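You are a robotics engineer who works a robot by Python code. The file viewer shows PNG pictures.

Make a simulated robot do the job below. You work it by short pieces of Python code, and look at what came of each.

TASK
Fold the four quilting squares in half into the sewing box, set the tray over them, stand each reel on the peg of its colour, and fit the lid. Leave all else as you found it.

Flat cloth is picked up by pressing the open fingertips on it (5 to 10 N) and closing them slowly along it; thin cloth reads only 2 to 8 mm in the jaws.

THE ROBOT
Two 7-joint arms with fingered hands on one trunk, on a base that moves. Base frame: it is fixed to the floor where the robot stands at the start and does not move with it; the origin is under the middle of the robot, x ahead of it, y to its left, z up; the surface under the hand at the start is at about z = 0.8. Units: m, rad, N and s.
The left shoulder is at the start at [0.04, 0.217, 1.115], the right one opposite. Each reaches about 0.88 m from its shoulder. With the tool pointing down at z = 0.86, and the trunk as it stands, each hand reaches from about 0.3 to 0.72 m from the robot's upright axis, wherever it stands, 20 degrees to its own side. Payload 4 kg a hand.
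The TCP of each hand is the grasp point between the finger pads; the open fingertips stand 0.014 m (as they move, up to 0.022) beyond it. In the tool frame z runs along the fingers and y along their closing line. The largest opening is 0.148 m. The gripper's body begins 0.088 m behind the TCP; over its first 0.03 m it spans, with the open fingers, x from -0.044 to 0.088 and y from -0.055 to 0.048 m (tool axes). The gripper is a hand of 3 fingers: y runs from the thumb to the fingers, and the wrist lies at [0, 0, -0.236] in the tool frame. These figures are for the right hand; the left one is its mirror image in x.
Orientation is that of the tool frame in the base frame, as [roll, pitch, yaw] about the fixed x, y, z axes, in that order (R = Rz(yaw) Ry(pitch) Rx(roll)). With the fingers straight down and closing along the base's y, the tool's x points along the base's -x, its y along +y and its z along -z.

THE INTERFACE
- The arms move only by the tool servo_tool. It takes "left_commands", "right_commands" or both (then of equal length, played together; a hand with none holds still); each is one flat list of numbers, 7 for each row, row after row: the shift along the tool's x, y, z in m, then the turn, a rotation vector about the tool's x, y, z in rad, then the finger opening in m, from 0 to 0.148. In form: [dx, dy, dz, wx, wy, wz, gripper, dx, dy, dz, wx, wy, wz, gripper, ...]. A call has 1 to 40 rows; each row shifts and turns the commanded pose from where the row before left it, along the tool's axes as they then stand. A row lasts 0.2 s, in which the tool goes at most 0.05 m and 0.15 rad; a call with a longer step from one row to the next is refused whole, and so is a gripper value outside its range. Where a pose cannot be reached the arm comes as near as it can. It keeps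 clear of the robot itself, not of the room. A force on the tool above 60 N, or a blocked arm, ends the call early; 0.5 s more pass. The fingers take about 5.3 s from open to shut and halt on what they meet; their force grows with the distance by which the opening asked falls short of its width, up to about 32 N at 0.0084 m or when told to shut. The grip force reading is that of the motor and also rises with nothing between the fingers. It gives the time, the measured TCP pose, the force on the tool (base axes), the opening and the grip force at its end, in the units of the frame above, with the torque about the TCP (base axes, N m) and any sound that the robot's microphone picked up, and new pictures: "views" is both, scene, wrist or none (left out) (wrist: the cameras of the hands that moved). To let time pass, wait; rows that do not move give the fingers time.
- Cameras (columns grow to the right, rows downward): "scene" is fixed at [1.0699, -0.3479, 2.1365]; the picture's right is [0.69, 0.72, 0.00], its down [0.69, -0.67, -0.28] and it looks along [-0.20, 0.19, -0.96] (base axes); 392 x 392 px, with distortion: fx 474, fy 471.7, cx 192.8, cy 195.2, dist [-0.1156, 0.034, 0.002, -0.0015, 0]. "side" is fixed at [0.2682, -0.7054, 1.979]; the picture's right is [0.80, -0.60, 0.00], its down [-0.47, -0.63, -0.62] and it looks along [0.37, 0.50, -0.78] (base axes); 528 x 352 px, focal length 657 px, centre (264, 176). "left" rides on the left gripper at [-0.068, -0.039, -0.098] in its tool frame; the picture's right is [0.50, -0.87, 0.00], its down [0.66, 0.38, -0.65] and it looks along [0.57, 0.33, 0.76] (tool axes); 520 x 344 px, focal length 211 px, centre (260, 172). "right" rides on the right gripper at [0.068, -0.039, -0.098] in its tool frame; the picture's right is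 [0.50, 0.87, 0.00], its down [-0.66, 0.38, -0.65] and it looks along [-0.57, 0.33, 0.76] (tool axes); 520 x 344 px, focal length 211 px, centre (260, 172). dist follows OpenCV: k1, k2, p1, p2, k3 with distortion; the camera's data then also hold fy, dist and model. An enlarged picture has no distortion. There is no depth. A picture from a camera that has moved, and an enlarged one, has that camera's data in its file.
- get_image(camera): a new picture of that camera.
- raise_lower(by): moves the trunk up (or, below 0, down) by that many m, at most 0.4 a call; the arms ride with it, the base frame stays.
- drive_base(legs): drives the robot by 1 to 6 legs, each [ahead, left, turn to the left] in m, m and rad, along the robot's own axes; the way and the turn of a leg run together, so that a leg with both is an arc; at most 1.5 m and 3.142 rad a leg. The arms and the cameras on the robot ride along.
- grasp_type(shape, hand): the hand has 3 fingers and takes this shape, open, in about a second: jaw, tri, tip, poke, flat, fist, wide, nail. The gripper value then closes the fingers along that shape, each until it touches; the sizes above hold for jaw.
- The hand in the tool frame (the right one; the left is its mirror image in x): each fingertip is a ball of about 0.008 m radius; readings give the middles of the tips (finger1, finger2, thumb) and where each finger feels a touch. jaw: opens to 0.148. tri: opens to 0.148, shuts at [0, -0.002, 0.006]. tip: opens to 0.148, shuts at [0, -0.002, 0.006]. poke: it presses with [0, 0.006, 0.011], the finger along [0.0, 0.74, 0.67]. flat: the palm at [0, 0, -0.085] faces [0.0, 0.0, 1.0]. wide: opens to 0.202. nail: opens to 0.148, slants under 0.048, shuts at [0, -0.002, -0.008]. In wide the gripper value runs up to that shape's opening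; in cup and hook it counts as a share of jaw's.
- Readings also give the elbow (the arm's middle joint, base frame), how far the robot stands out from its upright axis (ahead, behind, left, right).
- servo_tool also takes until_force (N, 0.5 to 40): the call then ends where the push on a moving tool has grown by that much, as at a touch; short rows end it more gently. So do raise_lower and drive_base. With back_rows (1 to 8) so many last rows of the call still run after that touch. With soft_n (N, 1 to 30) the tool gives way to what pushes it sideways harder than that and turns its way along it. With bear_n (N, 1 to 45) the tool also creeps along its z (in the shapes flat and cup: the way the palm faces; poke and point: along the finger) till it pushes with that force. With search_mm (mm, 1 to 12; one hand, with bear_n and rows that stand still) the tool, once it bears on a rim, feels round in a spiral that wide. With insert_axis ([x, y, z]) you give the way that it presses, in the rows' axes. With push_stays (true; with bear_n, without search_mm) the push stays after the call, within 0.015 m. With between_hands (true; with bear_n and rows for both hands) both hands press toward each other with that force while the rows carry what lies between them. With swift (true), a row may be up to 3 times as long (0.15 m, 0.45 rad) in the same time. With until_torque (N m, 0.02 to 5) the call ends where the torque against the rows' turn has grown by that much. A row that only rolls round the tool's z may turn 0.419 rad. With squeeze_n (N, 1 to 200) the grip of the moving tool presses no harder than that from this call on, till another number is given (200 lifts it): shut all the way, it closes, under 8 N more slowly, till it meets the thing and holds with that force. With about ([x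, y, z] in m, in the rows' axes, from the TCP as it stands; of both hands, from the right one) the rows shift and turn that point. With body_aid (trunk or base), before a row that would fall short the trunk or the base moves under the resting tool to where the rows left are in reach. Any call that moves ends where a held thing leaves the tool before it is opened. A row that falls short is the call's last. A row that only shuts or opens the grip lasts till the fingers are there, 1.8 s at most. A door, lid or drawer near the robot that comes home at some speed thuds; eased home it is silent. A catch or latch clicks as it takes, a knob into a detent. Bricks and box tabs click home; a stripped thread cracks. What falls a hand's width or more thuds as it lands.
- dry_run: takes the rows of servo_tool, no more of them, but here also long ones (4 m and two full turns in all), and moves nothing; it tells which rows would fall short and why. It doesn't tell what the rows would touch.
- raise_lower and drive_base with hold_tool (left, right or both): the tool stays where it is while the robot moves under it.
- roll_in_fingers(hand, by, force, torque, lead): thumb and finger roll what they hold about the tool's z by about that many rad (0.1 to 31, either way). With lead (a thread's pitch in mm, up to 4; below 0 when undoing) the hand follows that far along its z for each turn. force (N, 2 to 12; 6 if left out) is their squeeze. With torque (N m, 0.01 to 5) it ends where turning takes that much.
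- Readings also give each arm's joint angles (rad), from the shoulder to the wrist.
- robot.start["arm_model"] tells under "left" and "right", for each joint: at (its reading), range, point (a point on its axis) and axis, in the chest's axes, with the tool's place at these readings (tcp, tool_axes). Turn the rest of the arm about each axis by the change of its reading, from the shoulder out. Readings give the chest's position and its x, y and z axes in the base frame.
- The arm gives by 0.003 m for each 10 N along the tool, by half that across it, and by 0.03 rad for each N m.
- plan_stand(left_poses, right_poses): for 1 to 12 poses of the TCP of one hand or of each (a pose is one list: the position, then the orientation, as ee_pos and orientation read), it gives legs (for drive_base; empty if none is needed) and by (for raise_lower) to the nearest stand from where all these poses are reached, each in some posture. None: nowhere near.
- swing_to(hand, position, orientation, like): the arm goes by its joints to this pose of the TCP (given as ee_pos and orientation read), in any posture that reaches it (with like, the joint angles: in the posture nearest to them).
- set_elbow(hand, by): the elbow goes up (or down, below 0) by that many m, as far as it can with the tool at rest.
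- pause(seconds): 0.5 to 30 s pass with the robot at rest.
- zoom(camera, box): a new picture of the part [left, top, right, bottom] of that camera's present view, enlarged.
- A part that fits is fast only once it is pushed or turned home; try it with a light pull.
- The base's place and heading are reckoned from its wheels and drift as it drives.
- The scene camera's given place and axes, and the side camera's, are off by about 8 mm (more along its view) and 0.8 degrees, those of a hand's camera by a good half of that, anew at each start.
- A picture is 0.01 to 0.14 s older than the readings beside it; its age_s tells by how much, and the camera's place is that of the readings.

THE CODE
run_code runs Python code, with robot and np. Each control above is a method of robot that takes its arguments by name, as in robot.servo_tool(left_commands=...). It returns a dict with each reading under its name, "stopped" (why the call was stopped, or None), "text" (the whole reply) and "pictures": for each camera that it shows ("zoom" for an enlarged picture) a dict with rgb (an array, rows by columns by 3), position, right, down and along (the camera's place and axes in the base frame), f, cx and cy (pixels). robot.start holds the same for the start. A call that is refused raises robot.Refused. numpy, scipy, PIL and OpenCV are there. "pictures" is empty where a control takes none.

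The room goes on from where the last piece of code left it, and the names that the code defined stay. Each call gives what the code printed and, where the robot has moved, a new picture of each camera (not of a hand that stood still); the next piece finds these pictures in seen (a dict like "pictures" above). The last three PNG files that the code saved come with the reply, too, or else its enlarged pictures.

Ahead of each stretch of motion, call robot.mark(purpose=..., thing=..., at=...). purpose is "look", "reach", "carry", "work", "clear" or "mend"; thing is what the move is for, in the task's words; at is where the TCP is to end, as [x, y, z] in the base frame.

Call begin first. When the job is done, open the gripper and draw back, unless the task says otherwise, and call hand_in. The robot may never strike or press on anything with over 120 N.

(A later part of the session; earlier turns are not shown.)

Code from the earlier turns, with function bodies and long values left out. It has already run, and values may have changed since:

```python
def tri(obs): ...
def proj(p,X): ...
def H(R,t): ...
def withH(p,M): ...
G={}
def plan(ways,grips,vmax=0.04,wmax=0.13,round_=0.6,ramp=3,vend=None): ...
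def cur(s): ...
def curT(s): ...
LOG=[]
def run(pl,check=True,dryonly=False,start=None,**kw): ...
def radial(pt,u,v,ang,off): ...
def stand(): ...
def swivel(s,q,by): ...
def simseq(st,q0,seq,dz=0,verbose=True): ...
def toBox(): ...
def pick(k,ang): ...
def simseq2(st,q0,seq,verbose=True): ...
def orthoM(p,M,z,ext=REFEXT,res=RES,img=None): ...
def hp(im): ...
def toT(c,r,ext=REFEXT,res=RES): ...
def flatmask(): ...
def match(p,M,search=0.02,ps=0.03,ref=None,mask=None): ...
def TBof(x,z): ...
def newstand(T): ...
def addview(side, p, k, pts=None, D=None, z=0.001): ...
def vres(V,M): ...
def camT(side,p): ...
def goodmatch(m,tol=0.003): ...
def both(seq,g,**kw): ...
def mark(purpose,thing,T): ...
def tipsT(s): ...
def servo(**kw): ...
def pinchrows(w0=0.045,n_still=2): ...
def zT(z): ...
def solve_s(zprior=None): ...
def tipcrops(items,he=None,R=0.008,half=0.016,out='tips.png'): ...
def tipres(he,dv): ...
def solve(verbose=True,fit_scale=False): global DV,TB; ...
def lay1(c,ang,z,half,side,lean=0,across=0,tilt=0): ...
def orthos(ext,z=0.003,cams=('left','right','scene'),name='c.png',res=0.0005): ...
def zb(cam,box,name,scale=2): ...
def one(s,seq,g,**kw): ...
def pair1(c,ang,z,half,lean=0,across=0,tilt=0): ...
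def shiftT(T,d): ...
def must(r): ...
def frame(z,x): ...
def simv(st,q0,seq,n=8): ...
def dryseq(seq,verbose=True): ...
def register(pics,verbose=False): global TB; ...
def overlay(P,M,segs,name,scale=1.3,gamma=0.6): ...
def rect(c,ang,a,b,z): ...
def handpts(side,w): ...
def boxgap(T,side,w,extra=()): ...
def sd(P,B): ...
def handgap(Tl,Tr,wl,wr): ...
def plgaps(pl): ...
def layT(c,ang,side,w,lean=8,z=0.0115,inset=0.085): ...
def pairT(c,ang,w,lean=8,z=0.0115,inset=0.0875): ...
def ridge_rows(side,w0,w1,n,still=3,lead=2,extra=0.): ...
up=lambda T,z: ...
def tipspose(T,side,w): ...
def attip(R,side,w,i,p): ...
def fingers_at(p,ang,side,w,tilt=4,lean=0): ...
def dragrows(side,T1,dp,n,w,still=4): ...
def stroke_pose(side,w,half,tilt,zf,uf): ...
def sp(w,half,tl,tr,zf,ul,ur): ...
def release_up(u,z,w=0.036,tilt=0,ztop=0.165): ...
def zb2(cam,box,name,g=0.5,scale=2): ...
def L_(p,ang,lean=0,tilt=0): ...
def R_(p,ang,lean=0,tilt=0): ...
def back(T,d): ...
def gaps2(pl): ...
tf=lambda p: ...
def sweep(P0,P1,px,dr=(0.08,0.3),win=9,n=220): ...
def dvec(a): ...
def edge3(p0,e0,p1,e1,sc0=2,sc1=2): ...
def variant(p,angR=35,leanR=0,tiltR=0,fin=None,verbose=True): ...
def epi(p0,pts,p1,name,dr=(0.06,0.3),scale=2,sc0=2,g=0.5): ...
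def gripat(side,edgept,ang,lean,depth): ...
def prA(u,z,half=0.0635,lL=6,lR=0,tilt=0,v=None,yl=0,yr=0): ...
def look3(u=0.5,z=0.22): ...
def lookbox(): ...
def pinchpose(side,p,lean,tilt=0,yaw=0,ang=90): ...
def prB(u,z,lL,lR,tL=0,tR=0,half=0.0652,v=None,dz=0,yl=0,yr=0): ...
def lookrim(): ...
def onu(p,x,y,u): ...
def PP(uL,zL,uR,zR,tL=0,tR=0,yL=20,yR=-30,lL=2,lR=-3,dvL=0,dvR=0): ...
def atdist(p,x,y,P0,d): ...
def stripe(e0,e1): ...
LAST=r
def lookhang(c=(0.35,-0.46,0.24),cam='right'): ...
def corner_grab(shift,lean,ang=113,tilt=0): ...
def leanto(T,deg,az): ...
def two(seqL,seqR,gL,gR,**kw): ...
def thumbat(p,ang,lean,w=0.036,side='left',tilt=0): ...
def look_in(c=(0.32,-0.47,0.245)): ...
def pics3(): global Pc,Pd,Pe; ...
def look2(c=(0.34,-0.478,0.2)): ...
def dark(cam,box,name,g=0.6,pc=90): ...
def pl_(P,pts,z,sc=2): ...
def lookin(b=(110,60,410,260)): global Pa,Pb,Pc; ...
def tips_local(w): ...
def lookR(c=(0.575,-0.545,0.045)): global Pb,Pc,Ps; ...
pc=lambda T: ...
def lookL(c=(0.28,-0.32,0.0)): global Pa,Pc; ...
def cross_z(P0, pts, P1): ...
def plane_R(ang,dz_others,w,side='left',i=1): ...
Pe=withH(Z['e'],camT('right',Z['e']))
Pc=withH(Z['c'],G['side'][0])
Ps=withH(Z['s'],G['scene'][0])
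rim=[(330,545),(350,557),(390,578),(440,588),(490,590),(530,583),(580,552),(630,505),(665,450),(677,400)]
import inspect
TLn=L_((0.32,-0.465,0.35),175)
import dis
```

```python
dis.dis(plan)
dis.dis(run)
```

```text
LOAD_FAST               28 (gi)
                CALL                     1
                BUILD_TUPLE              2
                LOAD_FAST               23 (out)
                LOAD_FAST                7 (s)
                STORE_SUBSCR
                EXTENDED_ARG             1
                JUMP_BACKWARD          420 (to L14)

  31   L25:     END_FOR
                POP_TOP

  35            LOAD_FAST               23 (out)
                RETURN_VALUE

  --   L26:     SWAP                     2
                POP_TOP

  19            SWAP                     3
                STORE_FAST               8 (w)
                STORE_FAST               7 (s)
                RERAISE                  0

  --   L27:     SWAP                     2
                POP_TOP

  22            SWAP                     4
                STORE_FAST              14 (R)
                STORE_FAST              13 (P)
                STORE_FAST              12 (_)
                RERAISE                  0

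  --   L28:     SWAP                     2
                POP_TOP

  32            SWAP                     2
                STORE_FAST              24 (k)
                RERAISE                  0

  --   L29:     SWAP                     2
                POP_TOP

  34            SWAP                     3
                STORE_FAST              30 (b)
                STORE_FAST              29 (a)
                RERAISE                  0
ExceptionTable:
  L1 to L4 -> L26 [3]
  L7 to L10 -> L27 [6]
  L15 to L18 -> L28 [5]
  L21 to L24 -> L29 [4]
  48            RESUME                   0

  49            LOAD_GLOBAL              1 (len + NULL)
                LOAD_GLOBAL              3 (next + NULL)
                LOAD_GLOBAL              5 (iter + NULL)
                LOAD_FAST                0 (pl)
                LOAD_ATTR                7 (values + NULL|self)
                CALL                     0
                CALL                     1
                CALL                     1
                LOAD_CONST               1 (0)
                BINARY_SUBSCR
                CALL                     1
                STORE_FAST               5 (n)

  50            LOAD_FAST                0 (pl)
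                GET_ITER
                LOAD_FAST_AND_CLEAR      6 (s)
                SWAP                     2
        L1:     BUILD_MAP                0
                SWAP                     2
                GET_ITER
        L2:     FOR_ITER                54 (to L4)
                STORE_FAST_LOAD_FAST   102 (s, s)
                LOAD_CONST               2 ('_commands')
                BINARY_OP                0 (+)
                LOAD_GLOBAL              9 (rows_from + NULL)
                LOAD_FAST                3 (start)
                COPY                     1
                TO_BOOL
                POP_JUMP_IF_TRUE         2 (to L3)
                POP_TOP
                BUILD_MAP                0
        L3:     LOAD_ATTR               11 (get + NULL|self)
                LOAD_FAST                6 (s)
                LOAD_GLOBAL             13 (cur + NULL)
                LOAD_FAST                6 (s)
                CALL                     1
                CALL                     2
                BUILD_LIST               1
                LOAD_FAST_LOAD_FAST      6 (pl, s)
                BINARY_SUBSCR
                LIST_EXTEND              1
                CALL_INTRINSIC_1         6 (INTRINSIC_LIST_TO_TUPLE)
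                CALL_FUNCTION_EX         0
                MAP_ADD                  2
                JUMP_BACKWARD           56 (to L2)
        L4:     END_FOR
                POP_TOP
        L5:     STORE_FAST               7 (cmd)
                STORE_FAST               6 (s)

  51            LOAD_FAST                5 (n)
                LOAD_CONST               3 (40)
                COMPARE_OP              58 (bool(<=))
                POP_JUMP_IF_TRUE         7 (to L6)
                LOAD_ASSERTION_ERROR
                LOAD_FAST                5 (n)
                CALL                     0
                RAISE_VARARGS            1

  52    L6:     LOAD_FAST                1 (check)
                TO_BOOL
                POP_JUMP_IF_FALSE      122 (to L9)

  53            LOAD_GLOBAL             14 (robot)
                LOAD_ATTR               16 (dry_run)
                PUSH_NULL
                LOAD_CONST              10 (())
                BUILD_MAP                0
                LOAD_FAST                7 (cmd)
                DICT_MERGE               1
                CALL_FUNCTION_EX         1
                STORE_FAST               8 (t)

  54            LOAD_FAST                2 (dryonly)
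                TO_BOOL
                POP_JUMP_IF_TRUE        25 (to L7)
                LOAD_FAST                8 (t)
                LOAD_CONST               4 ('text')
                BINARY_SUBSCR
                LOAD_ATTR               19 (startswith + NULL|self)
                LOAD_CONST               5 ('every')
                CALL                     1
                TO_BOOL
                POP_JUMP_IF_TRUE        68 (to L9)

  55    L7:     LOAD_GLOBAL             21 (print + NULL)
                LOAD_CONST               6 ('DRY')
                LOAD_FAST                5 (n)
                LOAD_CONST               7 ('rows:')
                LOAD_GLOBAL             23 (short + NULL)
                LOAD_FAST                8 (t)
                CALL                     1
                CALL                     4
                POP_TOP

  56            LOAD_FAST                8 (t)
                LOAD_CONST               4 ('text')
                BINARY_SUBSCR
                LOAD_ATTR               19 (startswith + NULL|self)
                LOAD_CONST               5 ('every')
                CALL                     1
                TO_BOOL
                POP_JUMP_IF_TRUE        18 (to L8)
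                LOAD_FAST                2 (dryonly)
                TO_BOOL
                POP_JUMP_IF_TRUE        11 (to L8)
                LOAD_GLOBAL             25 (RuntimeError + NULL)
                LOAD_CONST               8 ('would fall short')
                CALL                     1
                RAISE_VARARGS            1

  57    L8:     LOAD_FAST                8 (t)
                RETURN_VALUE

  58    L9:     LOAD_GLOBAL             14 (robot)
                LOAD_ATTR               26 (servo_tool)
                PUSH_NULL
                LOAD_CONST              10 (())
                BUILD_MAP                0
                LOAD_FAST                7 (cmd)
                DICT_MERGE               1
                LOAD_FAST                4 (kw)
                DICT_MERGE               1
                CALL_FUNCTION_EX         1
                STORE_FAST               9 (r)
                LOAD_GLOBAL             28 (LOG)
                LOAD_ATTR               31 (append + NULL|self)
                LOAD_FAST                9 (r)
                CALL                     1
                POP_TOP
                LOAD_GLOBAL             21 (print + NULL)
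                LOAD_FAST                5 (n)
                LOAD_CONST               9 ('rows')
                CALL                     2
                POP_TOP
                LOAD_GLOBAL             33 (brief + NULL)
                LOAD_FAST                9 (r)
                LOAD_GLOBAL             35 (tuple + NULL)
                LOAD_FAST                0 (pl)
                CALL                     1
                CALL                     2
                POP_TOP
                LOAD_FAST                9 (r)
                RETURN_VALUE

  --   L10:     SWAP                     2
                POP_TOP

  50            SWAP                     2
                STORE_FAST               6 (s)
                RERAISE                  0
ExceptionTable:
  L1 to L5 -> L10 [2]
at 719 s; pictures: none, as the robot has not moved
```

```python
def cdis(f):
    lines={}
    for i in dis.get_instructions(f):
        ln=i.positions.lineno
        if i.opname.startswith(('LOAD','STORE','BINARY_OP','COMPARE','CALL_KW')) :
            lines.setdefault(ln,[]).append((('=' if i.opname.startswith('STORE') else '')+str(i.argrepr)).replace(' + NULL|self','').replace(' + NULL',''))
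    for k in sorted(x for x in lines if x): print(k,' '.join(lines[k]))
cdis(plan)
print(LAST['left_grip_width'],LAST['right_grip_width'],LAST['left_gripper_force'])
r=LOG[-1]; print(r['text'][:600])
```

```text
19 ways items s w =s, w s dense w, round_ ('round_',)  =Dn =s =w =w =s
20 next iter Dn values 0 =sv
21 np ndim vmax np interp sv 1 None np arange len vmax vmax vmax =vm
22 np max Dn values _ P R =_, P =R np maximum np linalg norm np diff P 0 ('axis',)  1 ('axis',)  vm / R None -1 inv R 1 None * magnitude wmax / =R =P =_ 0 1e-07 + =c =R =P =_
23 np r_ 0 np cumsum c =cum cum -1 =L
24 1 =n
26 np arange 1 n 1 + =i np minimum 1 np minimum i ramp / n 1 + i - ramp / =v
27 v sum L bool(>=)
28 n 1 += =n
29 np cumsum v v sum / L * =t np interp t cum np arange len cum =idx
30 =out
31 Dn items =s =sv, P =R
32 np stack range 3 k =k np interp idx np arange len P P None None k =k 1 =Pi Slerp np arange len P R np clip idx 0 len P 1 - as_matrix =Ri =k
33 grips, s =g np ndim g np interp np interp idx np arange len P sv np arange len g g np full n g =gi
34 zip Ri Pi a b =a =b H a b =b =a list gi out s = =b =a
35 out
0.0113 0.0362 12.3
time: 716.5
left_ee_pos: [0.8672, -0.3111, 1.1496]
left_orientation: [-3.138, 0.003, -0.765]
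left_wrist_force: [0.2, 0.9, 0.0]
left_wrist_torque: [-0.15, 0.06, 0.01]
left_grip_width: 0.0113
left_gripper_force: 12.2
left_shape: jaw
left_fingertips: [[-0.0079, 0.0041, 0.0034], [0.0076, 0.0043, 0.0034], [-0.0002, -0.0086, 0.0041]]
left_joint angles: [2.15, 0.761, -1.506, 1.724, -2.072, 2.525, -0.222]
left_elbow: [0.612, -0.349, 1.273]
right_ee_pos: [1.0175, -0.4248, 1.0743]
right_orientation: [-3.138, 1.155, -0.735]
right_wrist_force: [-3.1, 1.0, 1.2]
right_wrist_torque: [-0.24, -0.33, -0.15]
rig
at 719 s; pictures: none, as the robot has not moved
```

```python
TLn=L_((0.32,-0.465,0.35),175)
for ang,lean in [(100,80),(100,72),(108,85)]:
    Tg=R_((0.365,-0.448,0.216),ang,lean)
    pl=two([TLn,TLn],[back(Tg,0.11),Tg],0,0.036)
    print(ang,lean); run(pl,dryonly=True); print(gaps2(pl))
```

```text
100 80
DRY 12 rows: right hand would fall short: row 5, 6, 7 (row 5: joint 4 at its end (1 is at the shoulder); short by 0.004 m and 0.017 rad; another posture of the arm reaches the last pose; with body_aid the robot looks for a place from which the rows are in reach)
arm gap 0.086 hand gap 0.0614 box {'left': (0.239, '-u'), 'right': (0.0269, '-u')} room {'left': {'coat': 0.349, 'back': 0.256, 'wall': 0.381}, 'right': {'coat': 0.151, 'back': 0.26, 'wall': 0.468}} rows 12
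(np.float64(0.08646207629267129), 0.0614, 0.0269)
100 72
DRY 12 rows: right hand would fall short: row 7 (row 7: joint 4 at its end (1 is at the shoulder); short by 0.01 m and 0.052 rad; another posture of the arm reaches the last pose; with body_aid the robot looks for a place from which the rows are in reach)
arm gap 0.074 hand gap 0.0549 box {'left': (0.239, '-u'), 'right': (0.0416, '-u')} room {'left': {'coat': 0.349, 'back': 0.256, 'wall': 0.381}, 'right': {'coat': 0.13, 'back': 0.262, 'wall': 0.468}} rows 12
(np.float64(0.07444689942384253), 0.0549, 0.0416)
108 85
DRY 12 rows: every row is in reach
arm gap 0.098 hand gap 0.0683 box {'left': (0.239, '-u'), 'right': (0.018, '-u')} room {'left': {'coat': 0.349, 'back': 0.256, 'wall': 0.381}, 'right': {'coat': 0.171, 'back': 0.242, 'wall': 0.468}} rows 12
(np.float64(0.09778310450146725), 0.0683, 0.018)
at 719 s; pictures: scene, side
```

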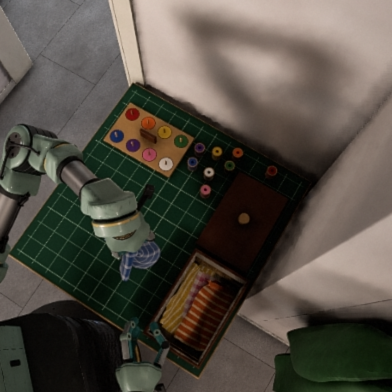

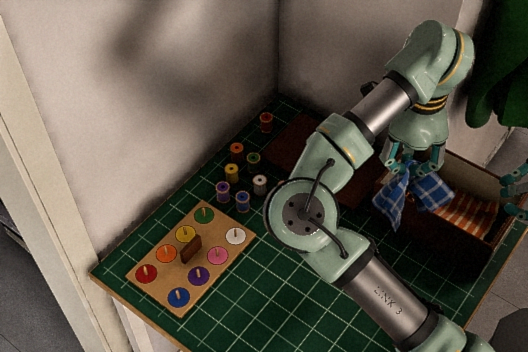

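```python
TLn=L_((0.315,-0.45,0.355),182)
Tg=R_((0.358,-0.425,0.221),108,82)
pl=two([TLn],[back(Tg,0.105)],0,0.036,wmax=0.10)
t=run(pl,dryonly=True); g=gaps2(pl)
if t['text'].startswith('every') and g[1]>0.03 and g[2]>0.015:
    mark('reach','blue quilting square',back(Tg,0.105))
    run(pl); robot.pause(seconds=1.5)
    lookhang((0.34,-0.45,0.26),'right')
```

```text
DRY 13 rows: every row is in reach
arm gap 0.119 hand gap 0.1031 box {'left': (0.2392, '-u'), 'right': (0.0427, '-v')} room {'left': {'coat': 0.349, 'back': 0.256, 'wall': 0.382}, 'right': {'coat': 0.17, 'back': 0.272, 'wall': 0.544}} rows 13
13 rows
t 721.9 stopped: None | robot [0.8848, -0.801, 1.099]
  left pos [ 0.8542 -0.322   1.1551] F [0.6, 0.9, 0.7] T [-0.15, 0.14, 0.01] w 0.011 gf 11.5 q [2.189, 0.789, -1.527, 1.761, -2.023, 2.52, 0.867] elb [0.6, -0.355, 1.279]
  right pos [ 0.9468 -0.3727  1.0355] F [-2.5, 1.0, 1.4] T [-0.26, -0.18, -0.16] w 0.0362 gf 0.0 q [0.976, 0.307, -1.121, 2.416, 0.677, -1.258, -0.428] elb [1.3081, -0.632, 0.927]
  >> left joints allow a turn about the tool's z of: [3.84, -2.269]
  >> right joints allow a turn about the tool's z of: [2.094, -4.538]
  >> stops so far: 1
at 723 s; pictures: scene, right, left, side, a.png, c.png, b.png
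```

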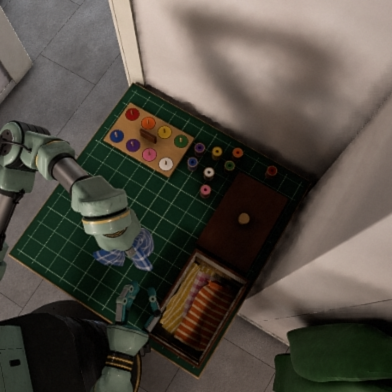

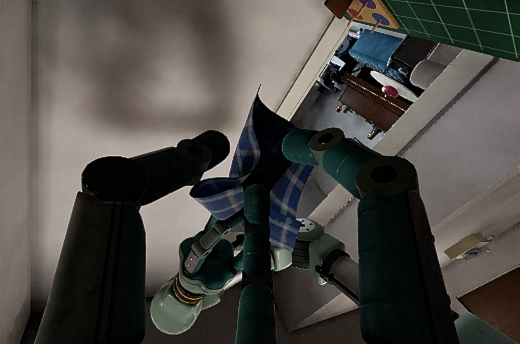

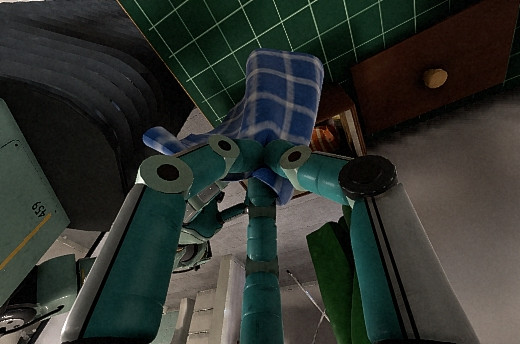

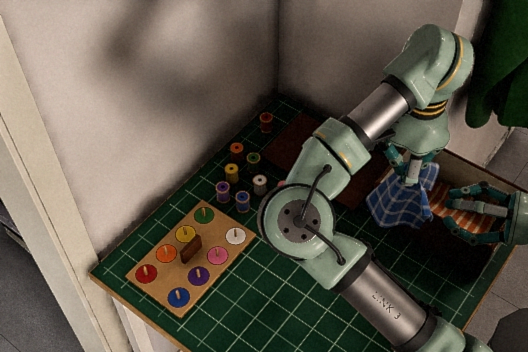

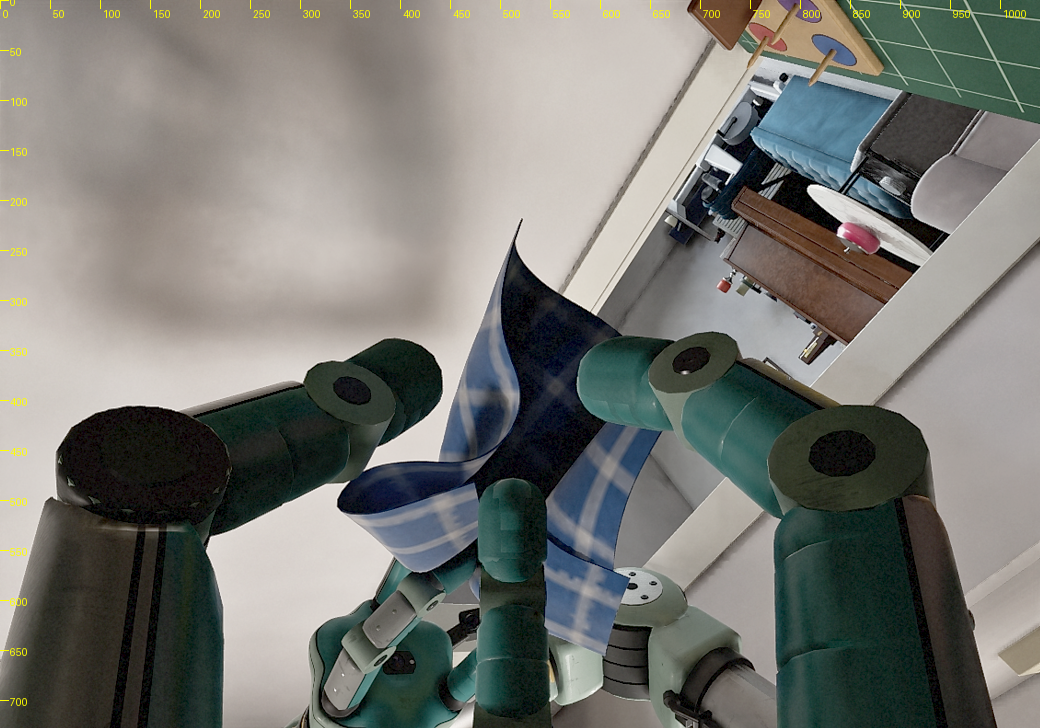

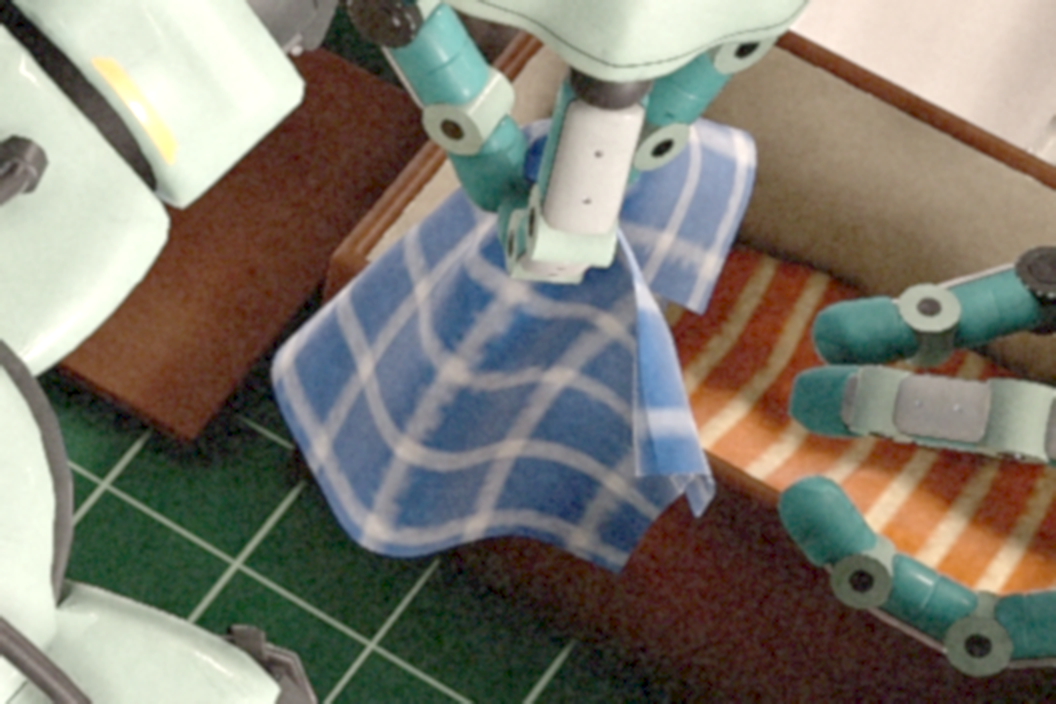

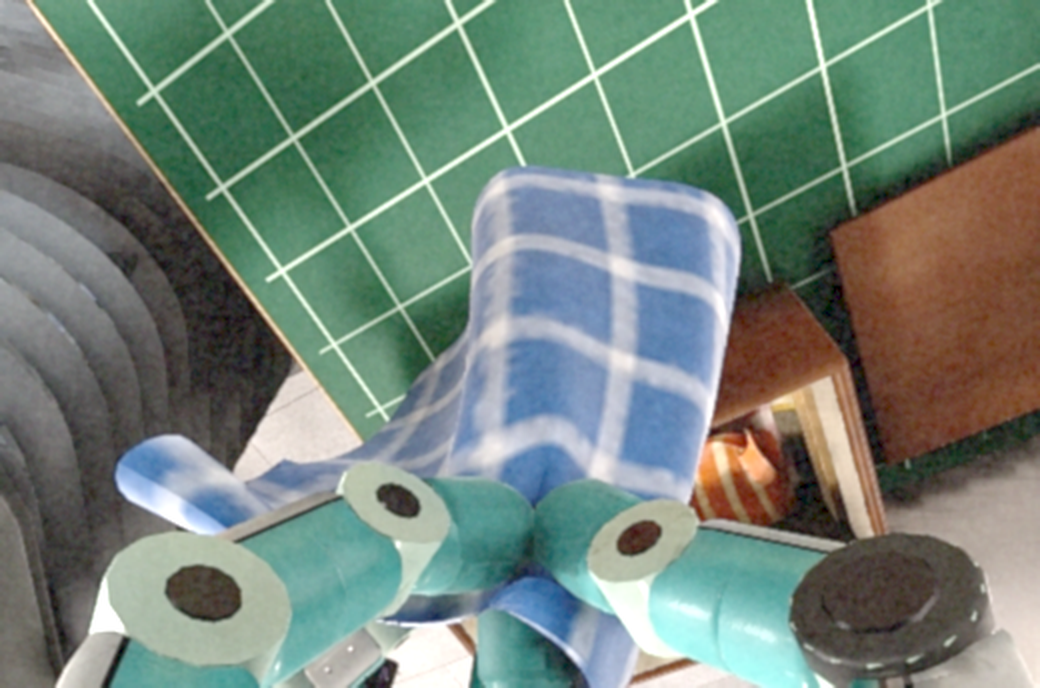

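```python
cdis(lookhang); cdis(zb2); cdis(tri); cdis(edge3)
Pa=zb2('right',(200,50,340,260),'a.png')
Pb=zb2('scene',(95,215,175,295),'b.png')
print(Pa['rgb'].shape,Pb['rgb'].shape)
```

```text
11 big cam (60, 0, 460, 280) 2.6 =P show P 'a' 1 0.55 ('gamma',)  P Z 'a' =
12 withH robot start 'pictures' 'side' G 'side' 0 =C proj C, c =c2 zb2 'side' c2 0 80 - c2 1 53 - c2 0 80 + c2 1 53 + 'c' 2 ('scale',) 
13 zb2 cam 'right' bool(==) 'left' 'right' (110, 0, 410, 200) 'b' 2 ('scale',) 
5 robot zoom cam, box b =b float b =b ('camera', 'box')  'pictures' 'zoom' =p, p Z name = =b
6 cv2 GaussianBlur p 'rgb' (0, 0) 0.8 astype float =im 255 np clip im max np percentile im 99 40 / 0 1 g ** * =im
7 dict p =q, im astype np uint8 q 'rgb' = show q, name scale False 1 ('grid', 'gamma')  p
13 np zeros (3, 3) =A np zeros 3 =b =R
14 obs =p, u =v
15 ray p, u v =o, d np eye 3 np outer d, d - =M, A M += =A, b M, o @ += =b, R append o, M
16 np linalg solve A, b =X
17 X, R o M =o, M round float np linalg norm M, X o - @ 4 =M =o =M =o
5 np array e1 sc1 / =e1 np concatenate range len e1 1 - i =i np linspace e1, i e1, i 1 + 25 =i =ec =out =i
6 np array e0 sc0 / =e
7 ec x =x tri p0 e p1 x =R =x np argmin R r =r, r 1 0 =r =i print e, sc0 * np round ec, i sc1 * np round R, i 0 4 R, i 1 0 out append R, i 0 =x =r
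8 np array out
(344, 520, 3) (392, 392, 3)
at 723 s; pictures: a.png.png, b.png.png
```

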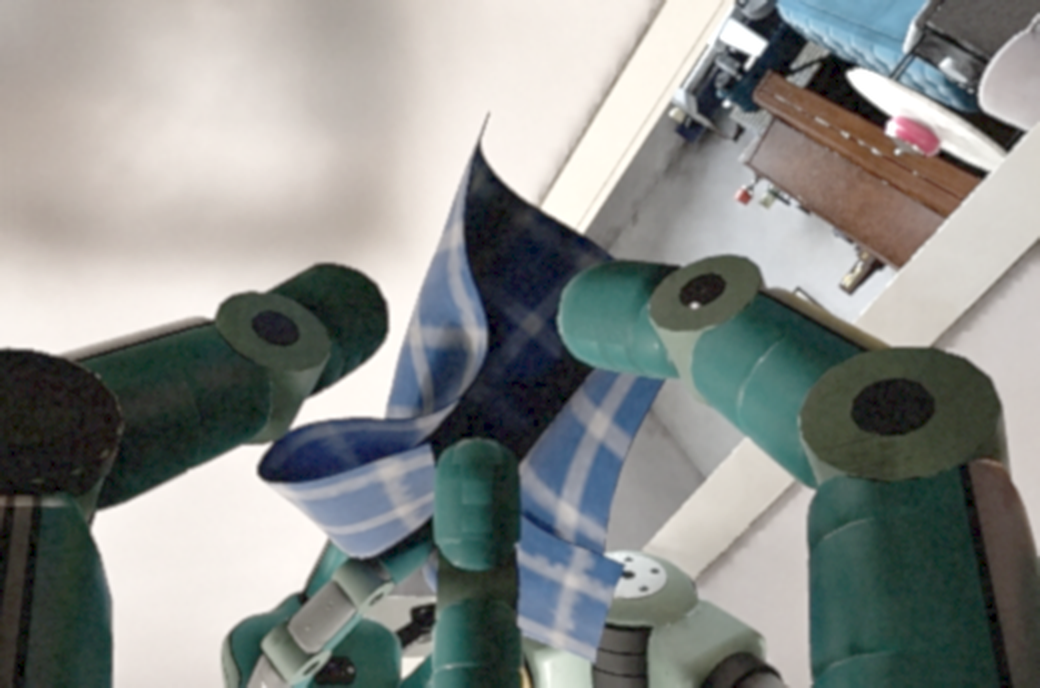

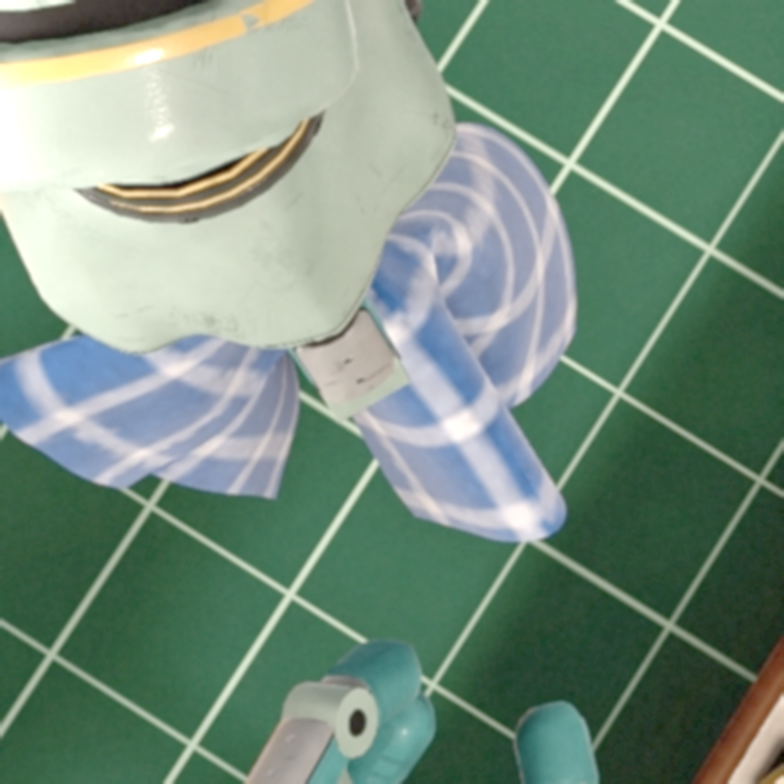

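```python
Pa=withH(Pa,camT('right',Pa)); Pb=withH(Pb,G['scene'][0])
print(np.round(np.array(proj(Pb,np.array([0.358,-0.4274,0.206])))*2),np.round(np.array(proj(Pa,np.array([0.358,-0.4274,0.206])))*2))
poly=[(465,123),(500,133),(540,175),(565,230),(577,285),(575,325),(560,355),(535,385),(508,407)]
E=edge3(Pa,[(489,112),(480,145),(470,175),(464,220),(472,270),(486,325),(480,370),(500,180),(540,208),(600,245)],Pb,poly)
```

```text
[546. 352.] [513. 124.]
[489. 112.] [576. 305.] [ 0.3586 -0.4133  0.2083] 0.0004
[480. 145.] [570. 255.] [ 0.3519 -0.4048  0.2195] 0.0
[470. 175.] [562. 223.] [ 0.3475 -0.4003  0.2304] 0.0
[464. 220.] [537. 172.] [ 0.338  -0.3948  0.2471] 0.0
[472. 270.] [484. 128.] [ 0.3243 -0.3947  0.2639] 0.0001
[486. 325.] [465. 123.] [ 0.3176 -0.4016  0.2784] 0.0061
[480. 370.] [465. 123.] [ 0.3174 -0.4065  0.2937] 0.0105
[500. 180.] [527. 161.] [ 0.3313 -0.3915  0.2298] 0.0001
[540. 208.] [465. 123.] [ 0.3123 -0.3924  0.2324] 0.0009
[600. 245.] [465. 123.] [ 0.302  -0.4006  0.2304] 0.0139
at 723 s; pictures: none, as the robot has not moved
```

```python
Pb2=zb2('scene',(130,225,162,262),'b')
Pb2=withH(Pb2,G['scene'][0])
Pa2=zb2('right',(215,70,315,200),'a'); Pa2=withH(Pa2,camT('right',Pa2))
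```

```text
at 723 s; pictures: b.png, a.png
```

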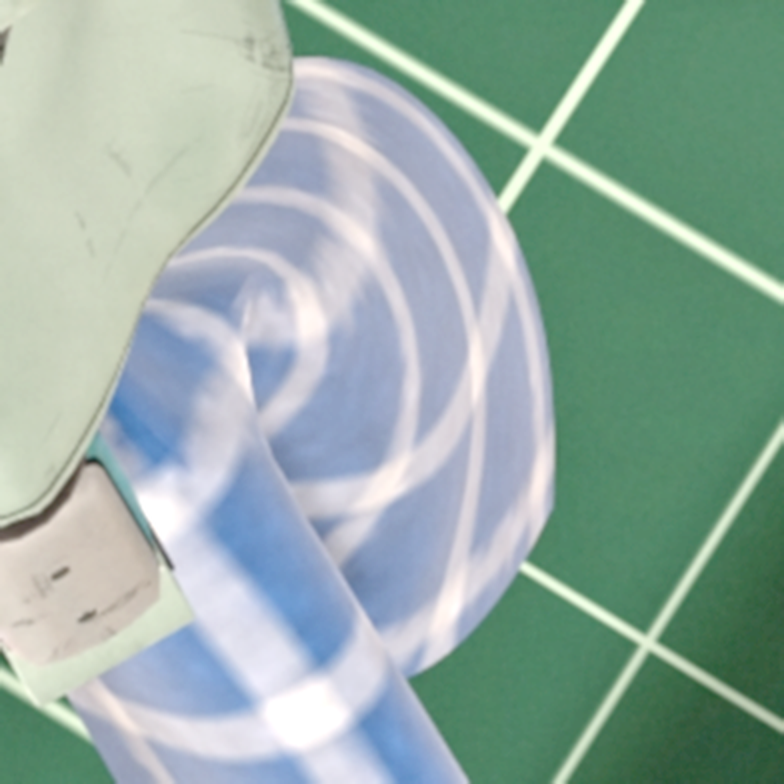

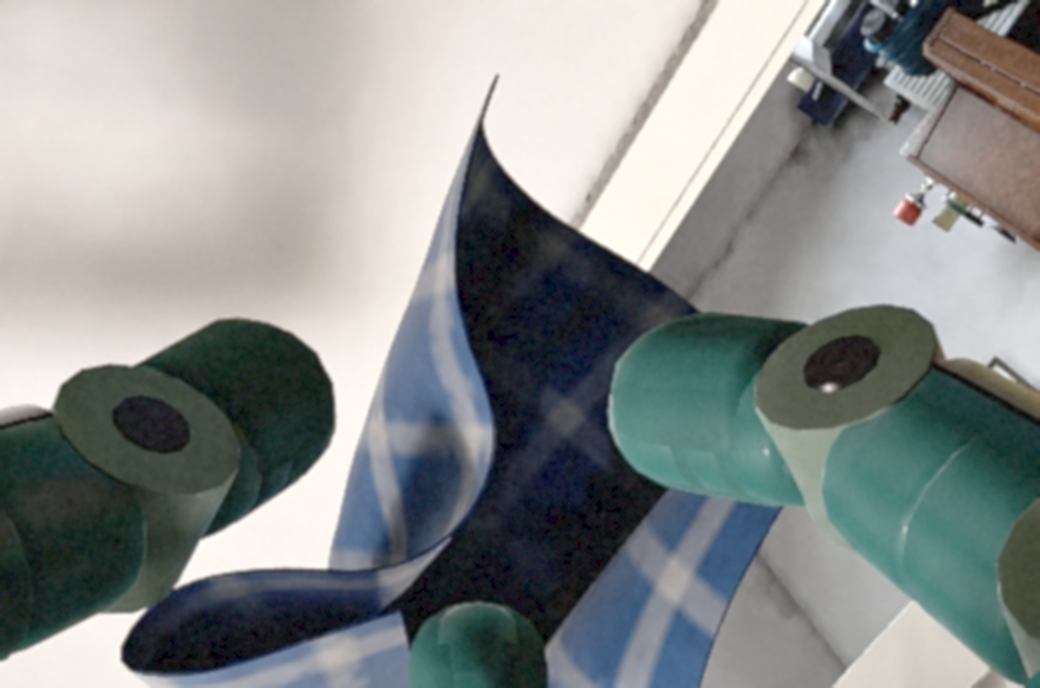

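```python
print(tri([(Pa2,497/2,74/2),(Pb2,554/2,507/2)]))
side=[(554,507),(522,565),(490,610),(455,648),(410,678)]
bot=[(554,507),(554,440),(546,360),(530,280),(500,205),(450,135),(390,80),(330,57)]
Es=edge3(Pa2,[(483,115),(468,160),(457,220),(457,280),(475,350)],Pb2,side)
Eb=edge3(Pa2,[(483,115),(490,150),(520,192),(580,232),(650,275)],Pb2,bot)
```

```text
(array([ 0.3617, -0.4187,  0.2072]), [0.0002, 0.0002])
[483. 115.] [539. 534.] [ 0.3627 -0.423   0.2137] 0.0
[468. 160.] [518. 571.] [ 0.364  -0.4287  0.2206] 0.0
[457. 220.] [478. 623.] [ 0.3647 -0.4369  0.2288] 0.0
[457. 280.] [425. 668.] [ 0.3635 -0.445   0.236 ] 0.0
[475. 350.] [410. 678.] [ 0.3607 -0.4497  0.2438] 0.0039
[483. 115.] [550. 403.] [ 0.3558 -0.4098  0.2162] 0.0
[490. 150.] [518. 249.] [ 0.3441 -0.3974  0.2241] 0.0
[520. 192.] [435. 121.] [ 0.3289 -0.3907  0.2308] 0.0001
[580. 232.] [330.  57.] [ 0.313  -0.392   0.2324] 0.0021
[650. 275.] [330.  57.] [ 0.3055 -0.3978  0.231 ] 0.0114
at 723 s; pictures: none, as the robot has not moved
```

```python
gp=np.array([0.3585,-0.418,0.224])
Tg=gripat('right',gp,101,82,0.0)
def sh(T,x=0,y=0,z=0): return T@H(np.eye(3),np.array([x,y,z],float))
Tin=sh(Tg,y=0.007)
pl=one('right',[back(Tin,0.045)],[0.036,0.042],vmax=0.02)
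t=run(pl,dryonly=True); g=gaps2(pl) if False else None
if t['text'].startswith('every'):
    mark('reach','blue quilting square',Tg)
    run(pl)
    print(tipsT('right'))
    Pa2=zb2('right',(190,60,350,220),'a'); Pa2=withH(Pa2,camT('right',Pa2))
    Pb2=zb2('scene',(115,222,170,277),'b'); Pb2=withH(Pb2,G['scene'][0])
    print(np.array(proj(Pa2,np.array([0.3617,-0.4187,0.2072])))*2,np.array(proj(Pb2,np.array([0.3617,-0.4187,0.2072])))*2)
```

```text
DRY 6 rows: every row is in reach
6 rows
t 725.2 stopped: None | robot [0.8848, -0.801, 1.099]
  right pos [ 0.9017 -0.3294  1.0318] F [-2.0, 0.9, 1.2] T [-0.25, -0.14, -0.14] w 0.041 gf 0.0 q [0.935, 0.077, -1.161, 2.267, 0.532, -1.429, -0.353] elb [1.232, -0.594, 0.909]
  >> right joints allow a turn about the tool's z of: [1.047, -4.014]
  >> stops so far: 1
[[ 0.3444 -0.4685  0.2061]
 [ 0.3417 -0.463   0.2558]
 [ 0.3866 -0.4587  0.2306]]
[456.9579 177.5326] [552.7657 382.8771]
at 726 s; pictures: scene, right, side, a.png, b.png
```

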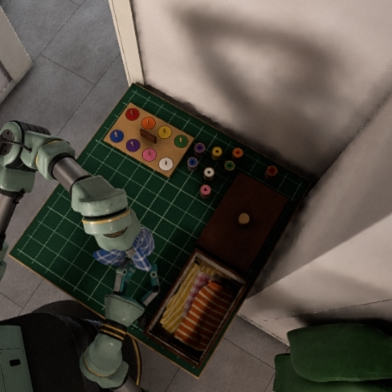

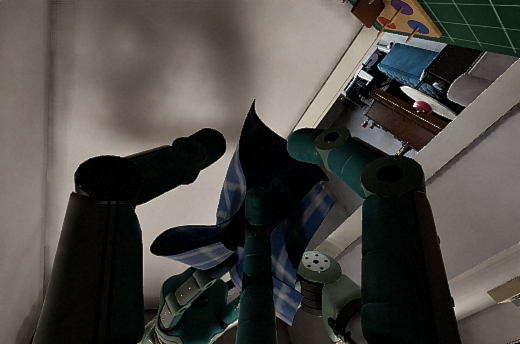

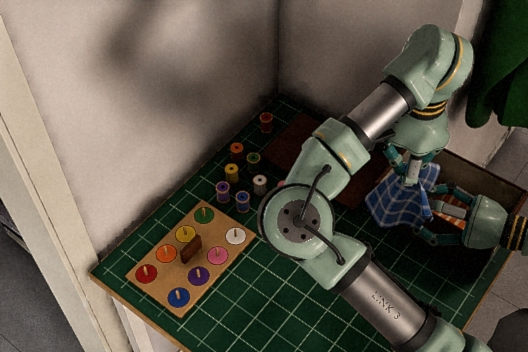

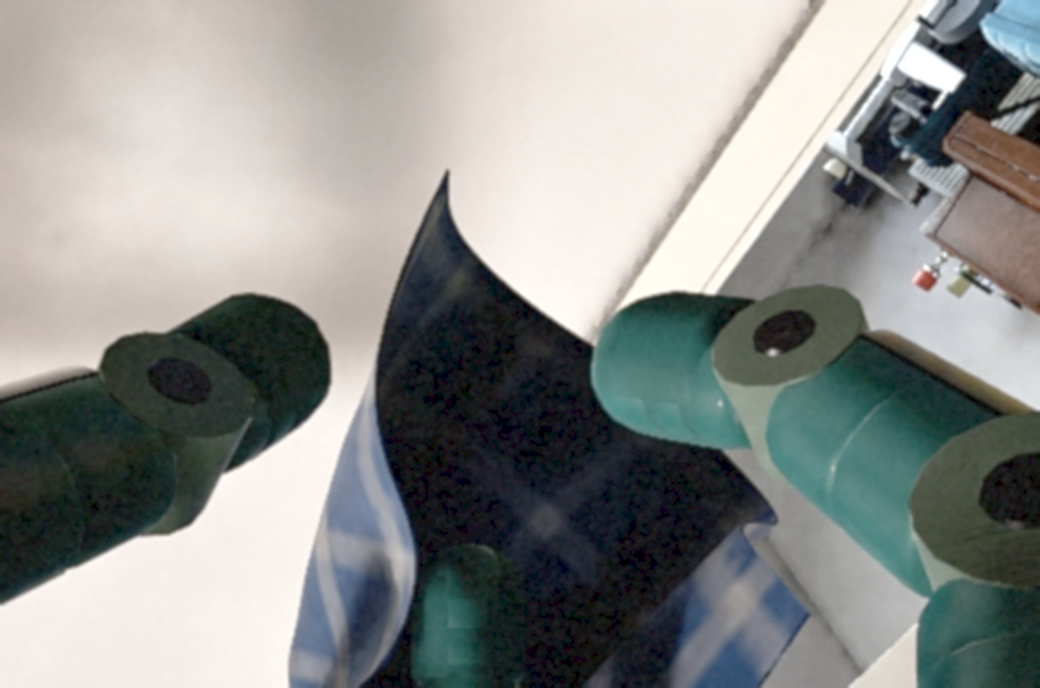

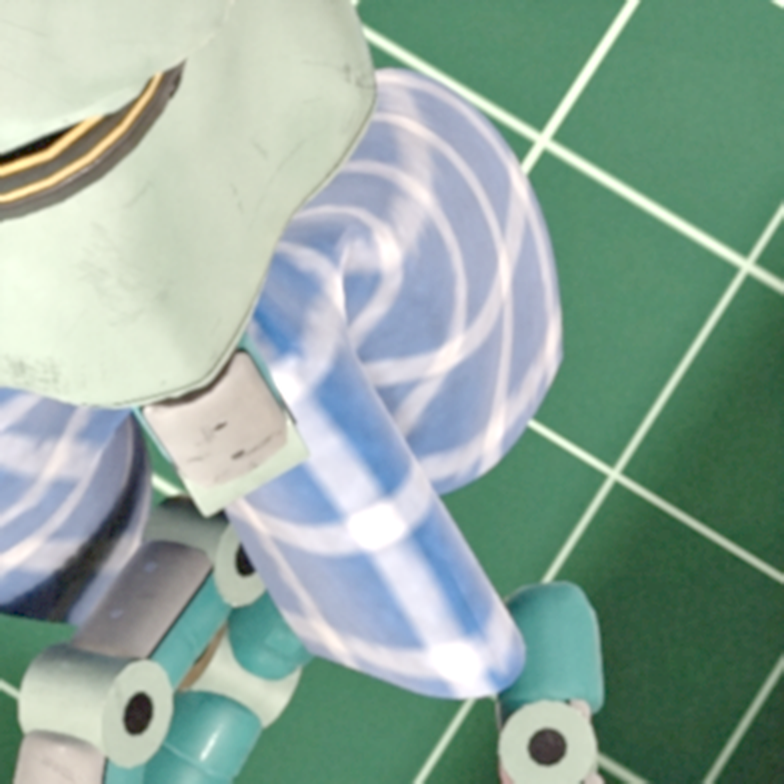

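```python
X,res=tri([(Pa2,448/2,170/2),(Pb2,563/2,353/2)]); print(X,res)
Es=edge3(Pa2,[(425,215),(400,275),(380,350),(380,420)],Pb2,[(563,353),(530,420),(500,457),(470,480),(437,493)])
Eb=edge3(Pa2,[(452,215),(475,255),(530,305)],Pb2,[(563,353),(560,290),(545,220),(520,160),(480,110),(420,72)])
```

```text
[ 0.361  -0.4132  0.2081] [0.0006, 0.0006]
[425. 215.] [563. 353.] [ 0.3618 -0.4143  0.2163] 0.0
[400. 275.] [542. 395.] [ 0.3641 -0.4232  0.2247] 0.0
[380. 350.] [509. 446.] [ 0.3653 -0.4345  0.2336] 0.0
[380. 420.] [464. 482.] [ 0.3635 -0.4442  0.2405] 0.0
[452. 215.] [556. 270.] [ 0.3529 -0.4028  0.2174] 0.0
[475. 255.] [523. 168.] [ 0.3398 -0.3918  0.2259] 0.0
[530. 305.] [438.  83.] [ 0.3203 -0.3879  0.2323] 0.0
at 726 s; pictures: none, as the robot has not moved
```

```python
gp=np.array([0.358,-0.412,0.2255])
Tg=gripat('right',gp,102,82,0.001)
Tin=sh(Tg,y=0.006)
pl=one('right',[Tin],0.041,vmax=0.012)
run(pl)
Pa2=zb2('right',(190,60,350,220),'a'); Pa2=withH(Pa2,camT('right',Pa2))
Pb2=zb2('scene',(115,218,170,273),'b'); Pb2=withH(Pb2,G['scene'][0])
print(tipsT('right'))
```

```text
7 rows
t 727.6 stopped: None | robot [0.8848, -0.801, 1.099]
  right pos [ 0.8811 -0.2831  1.0265] F [-2.2, 1.2, 1.2] T [-0.27, -0.15, -0.13] w 0.041 gf 0.1 q [0.986, 0.019, -1.178, 2.072, 0.503, -1.265, -0.415] elb [1.218, -0.5761, 0.924]
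  >> right joints allow a turn about the tool's z of: [1.222, -3.84]
  >> stops so far: 1
[[ 0.3374 -0.4188  0.2007]
 [ 0.3343 -0.4129  0.2504]
 [ 0.3793 -0.408   0.2253]]
at 728 s; pictures: scene, right, side, a.png, b.png
```

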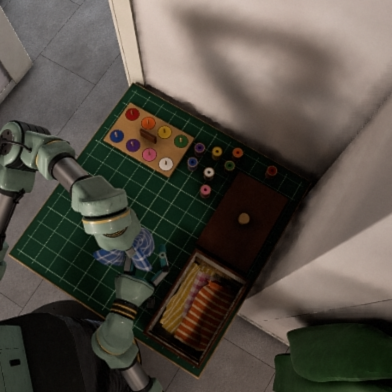

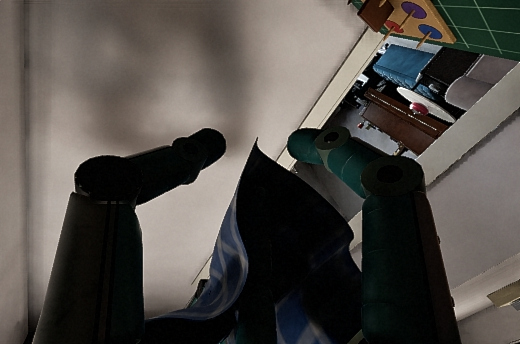

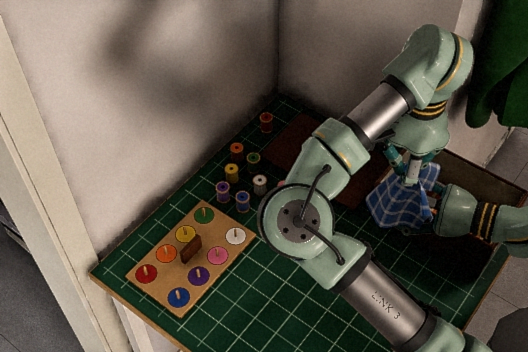

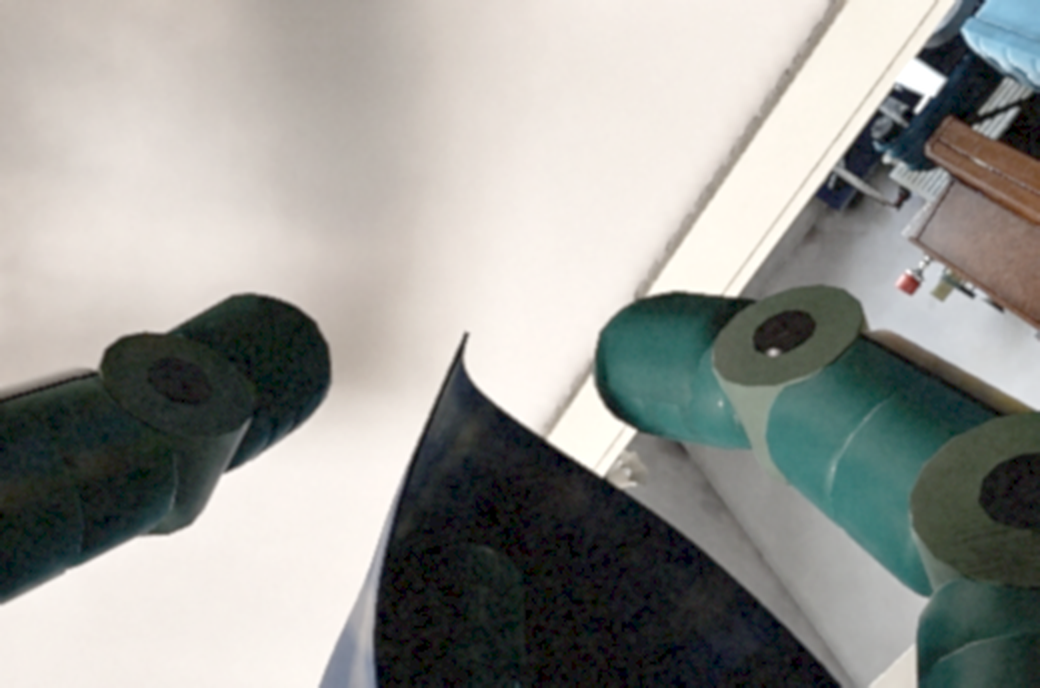

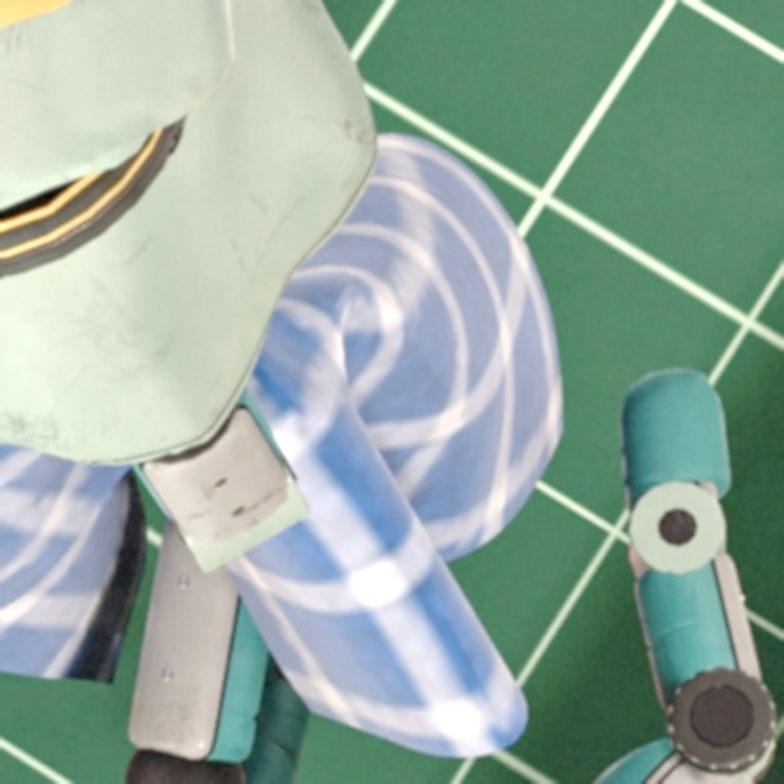

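```python
print(tri([(Pa2,467/2,332/2),(Pb2,563/2,425/2)]))
r=servo(right_commands=[0,-0.003,0,0,0,0,0.03, 0,-0.003,0,0,0,0,0.02, 0,0,0,0,0,0,0, 0,0,0,0,0,0,0],squeeze_n=15)
Pa2=zb2('right',(190,80,350,220),'a'); Pa2=withH(Pa2,camT('right',Pa2))
Pb2=zb2('scene',(115,218,170,273),'b'); Pb2=withH(Pb2,G['scene'][0])
```

```text
(array([ 0.3619, -0.4156,  0.2073]), [0.0001, 0.0001])
t 730.2 stopped: None | robot [0.8848, -0.801, 1.099]
  right pos [ 0.8863 -0.2795  1.0266] F [-1.8, 0.1, 1.5] T [-0.27, -0.16, -0.14] w 0.0 gf 14.7 q [0.993, 0.033, -1.175, 2.063, 0.508, -1.244, -0.424] elb [1.223, -0.577, 0.926]
  >> right joints allow a turn about the tool's z of: [1.222, -3.84]
  >> stops so far: 1
at 731 s; pictures: scene, right, side, a.png, b.png
```

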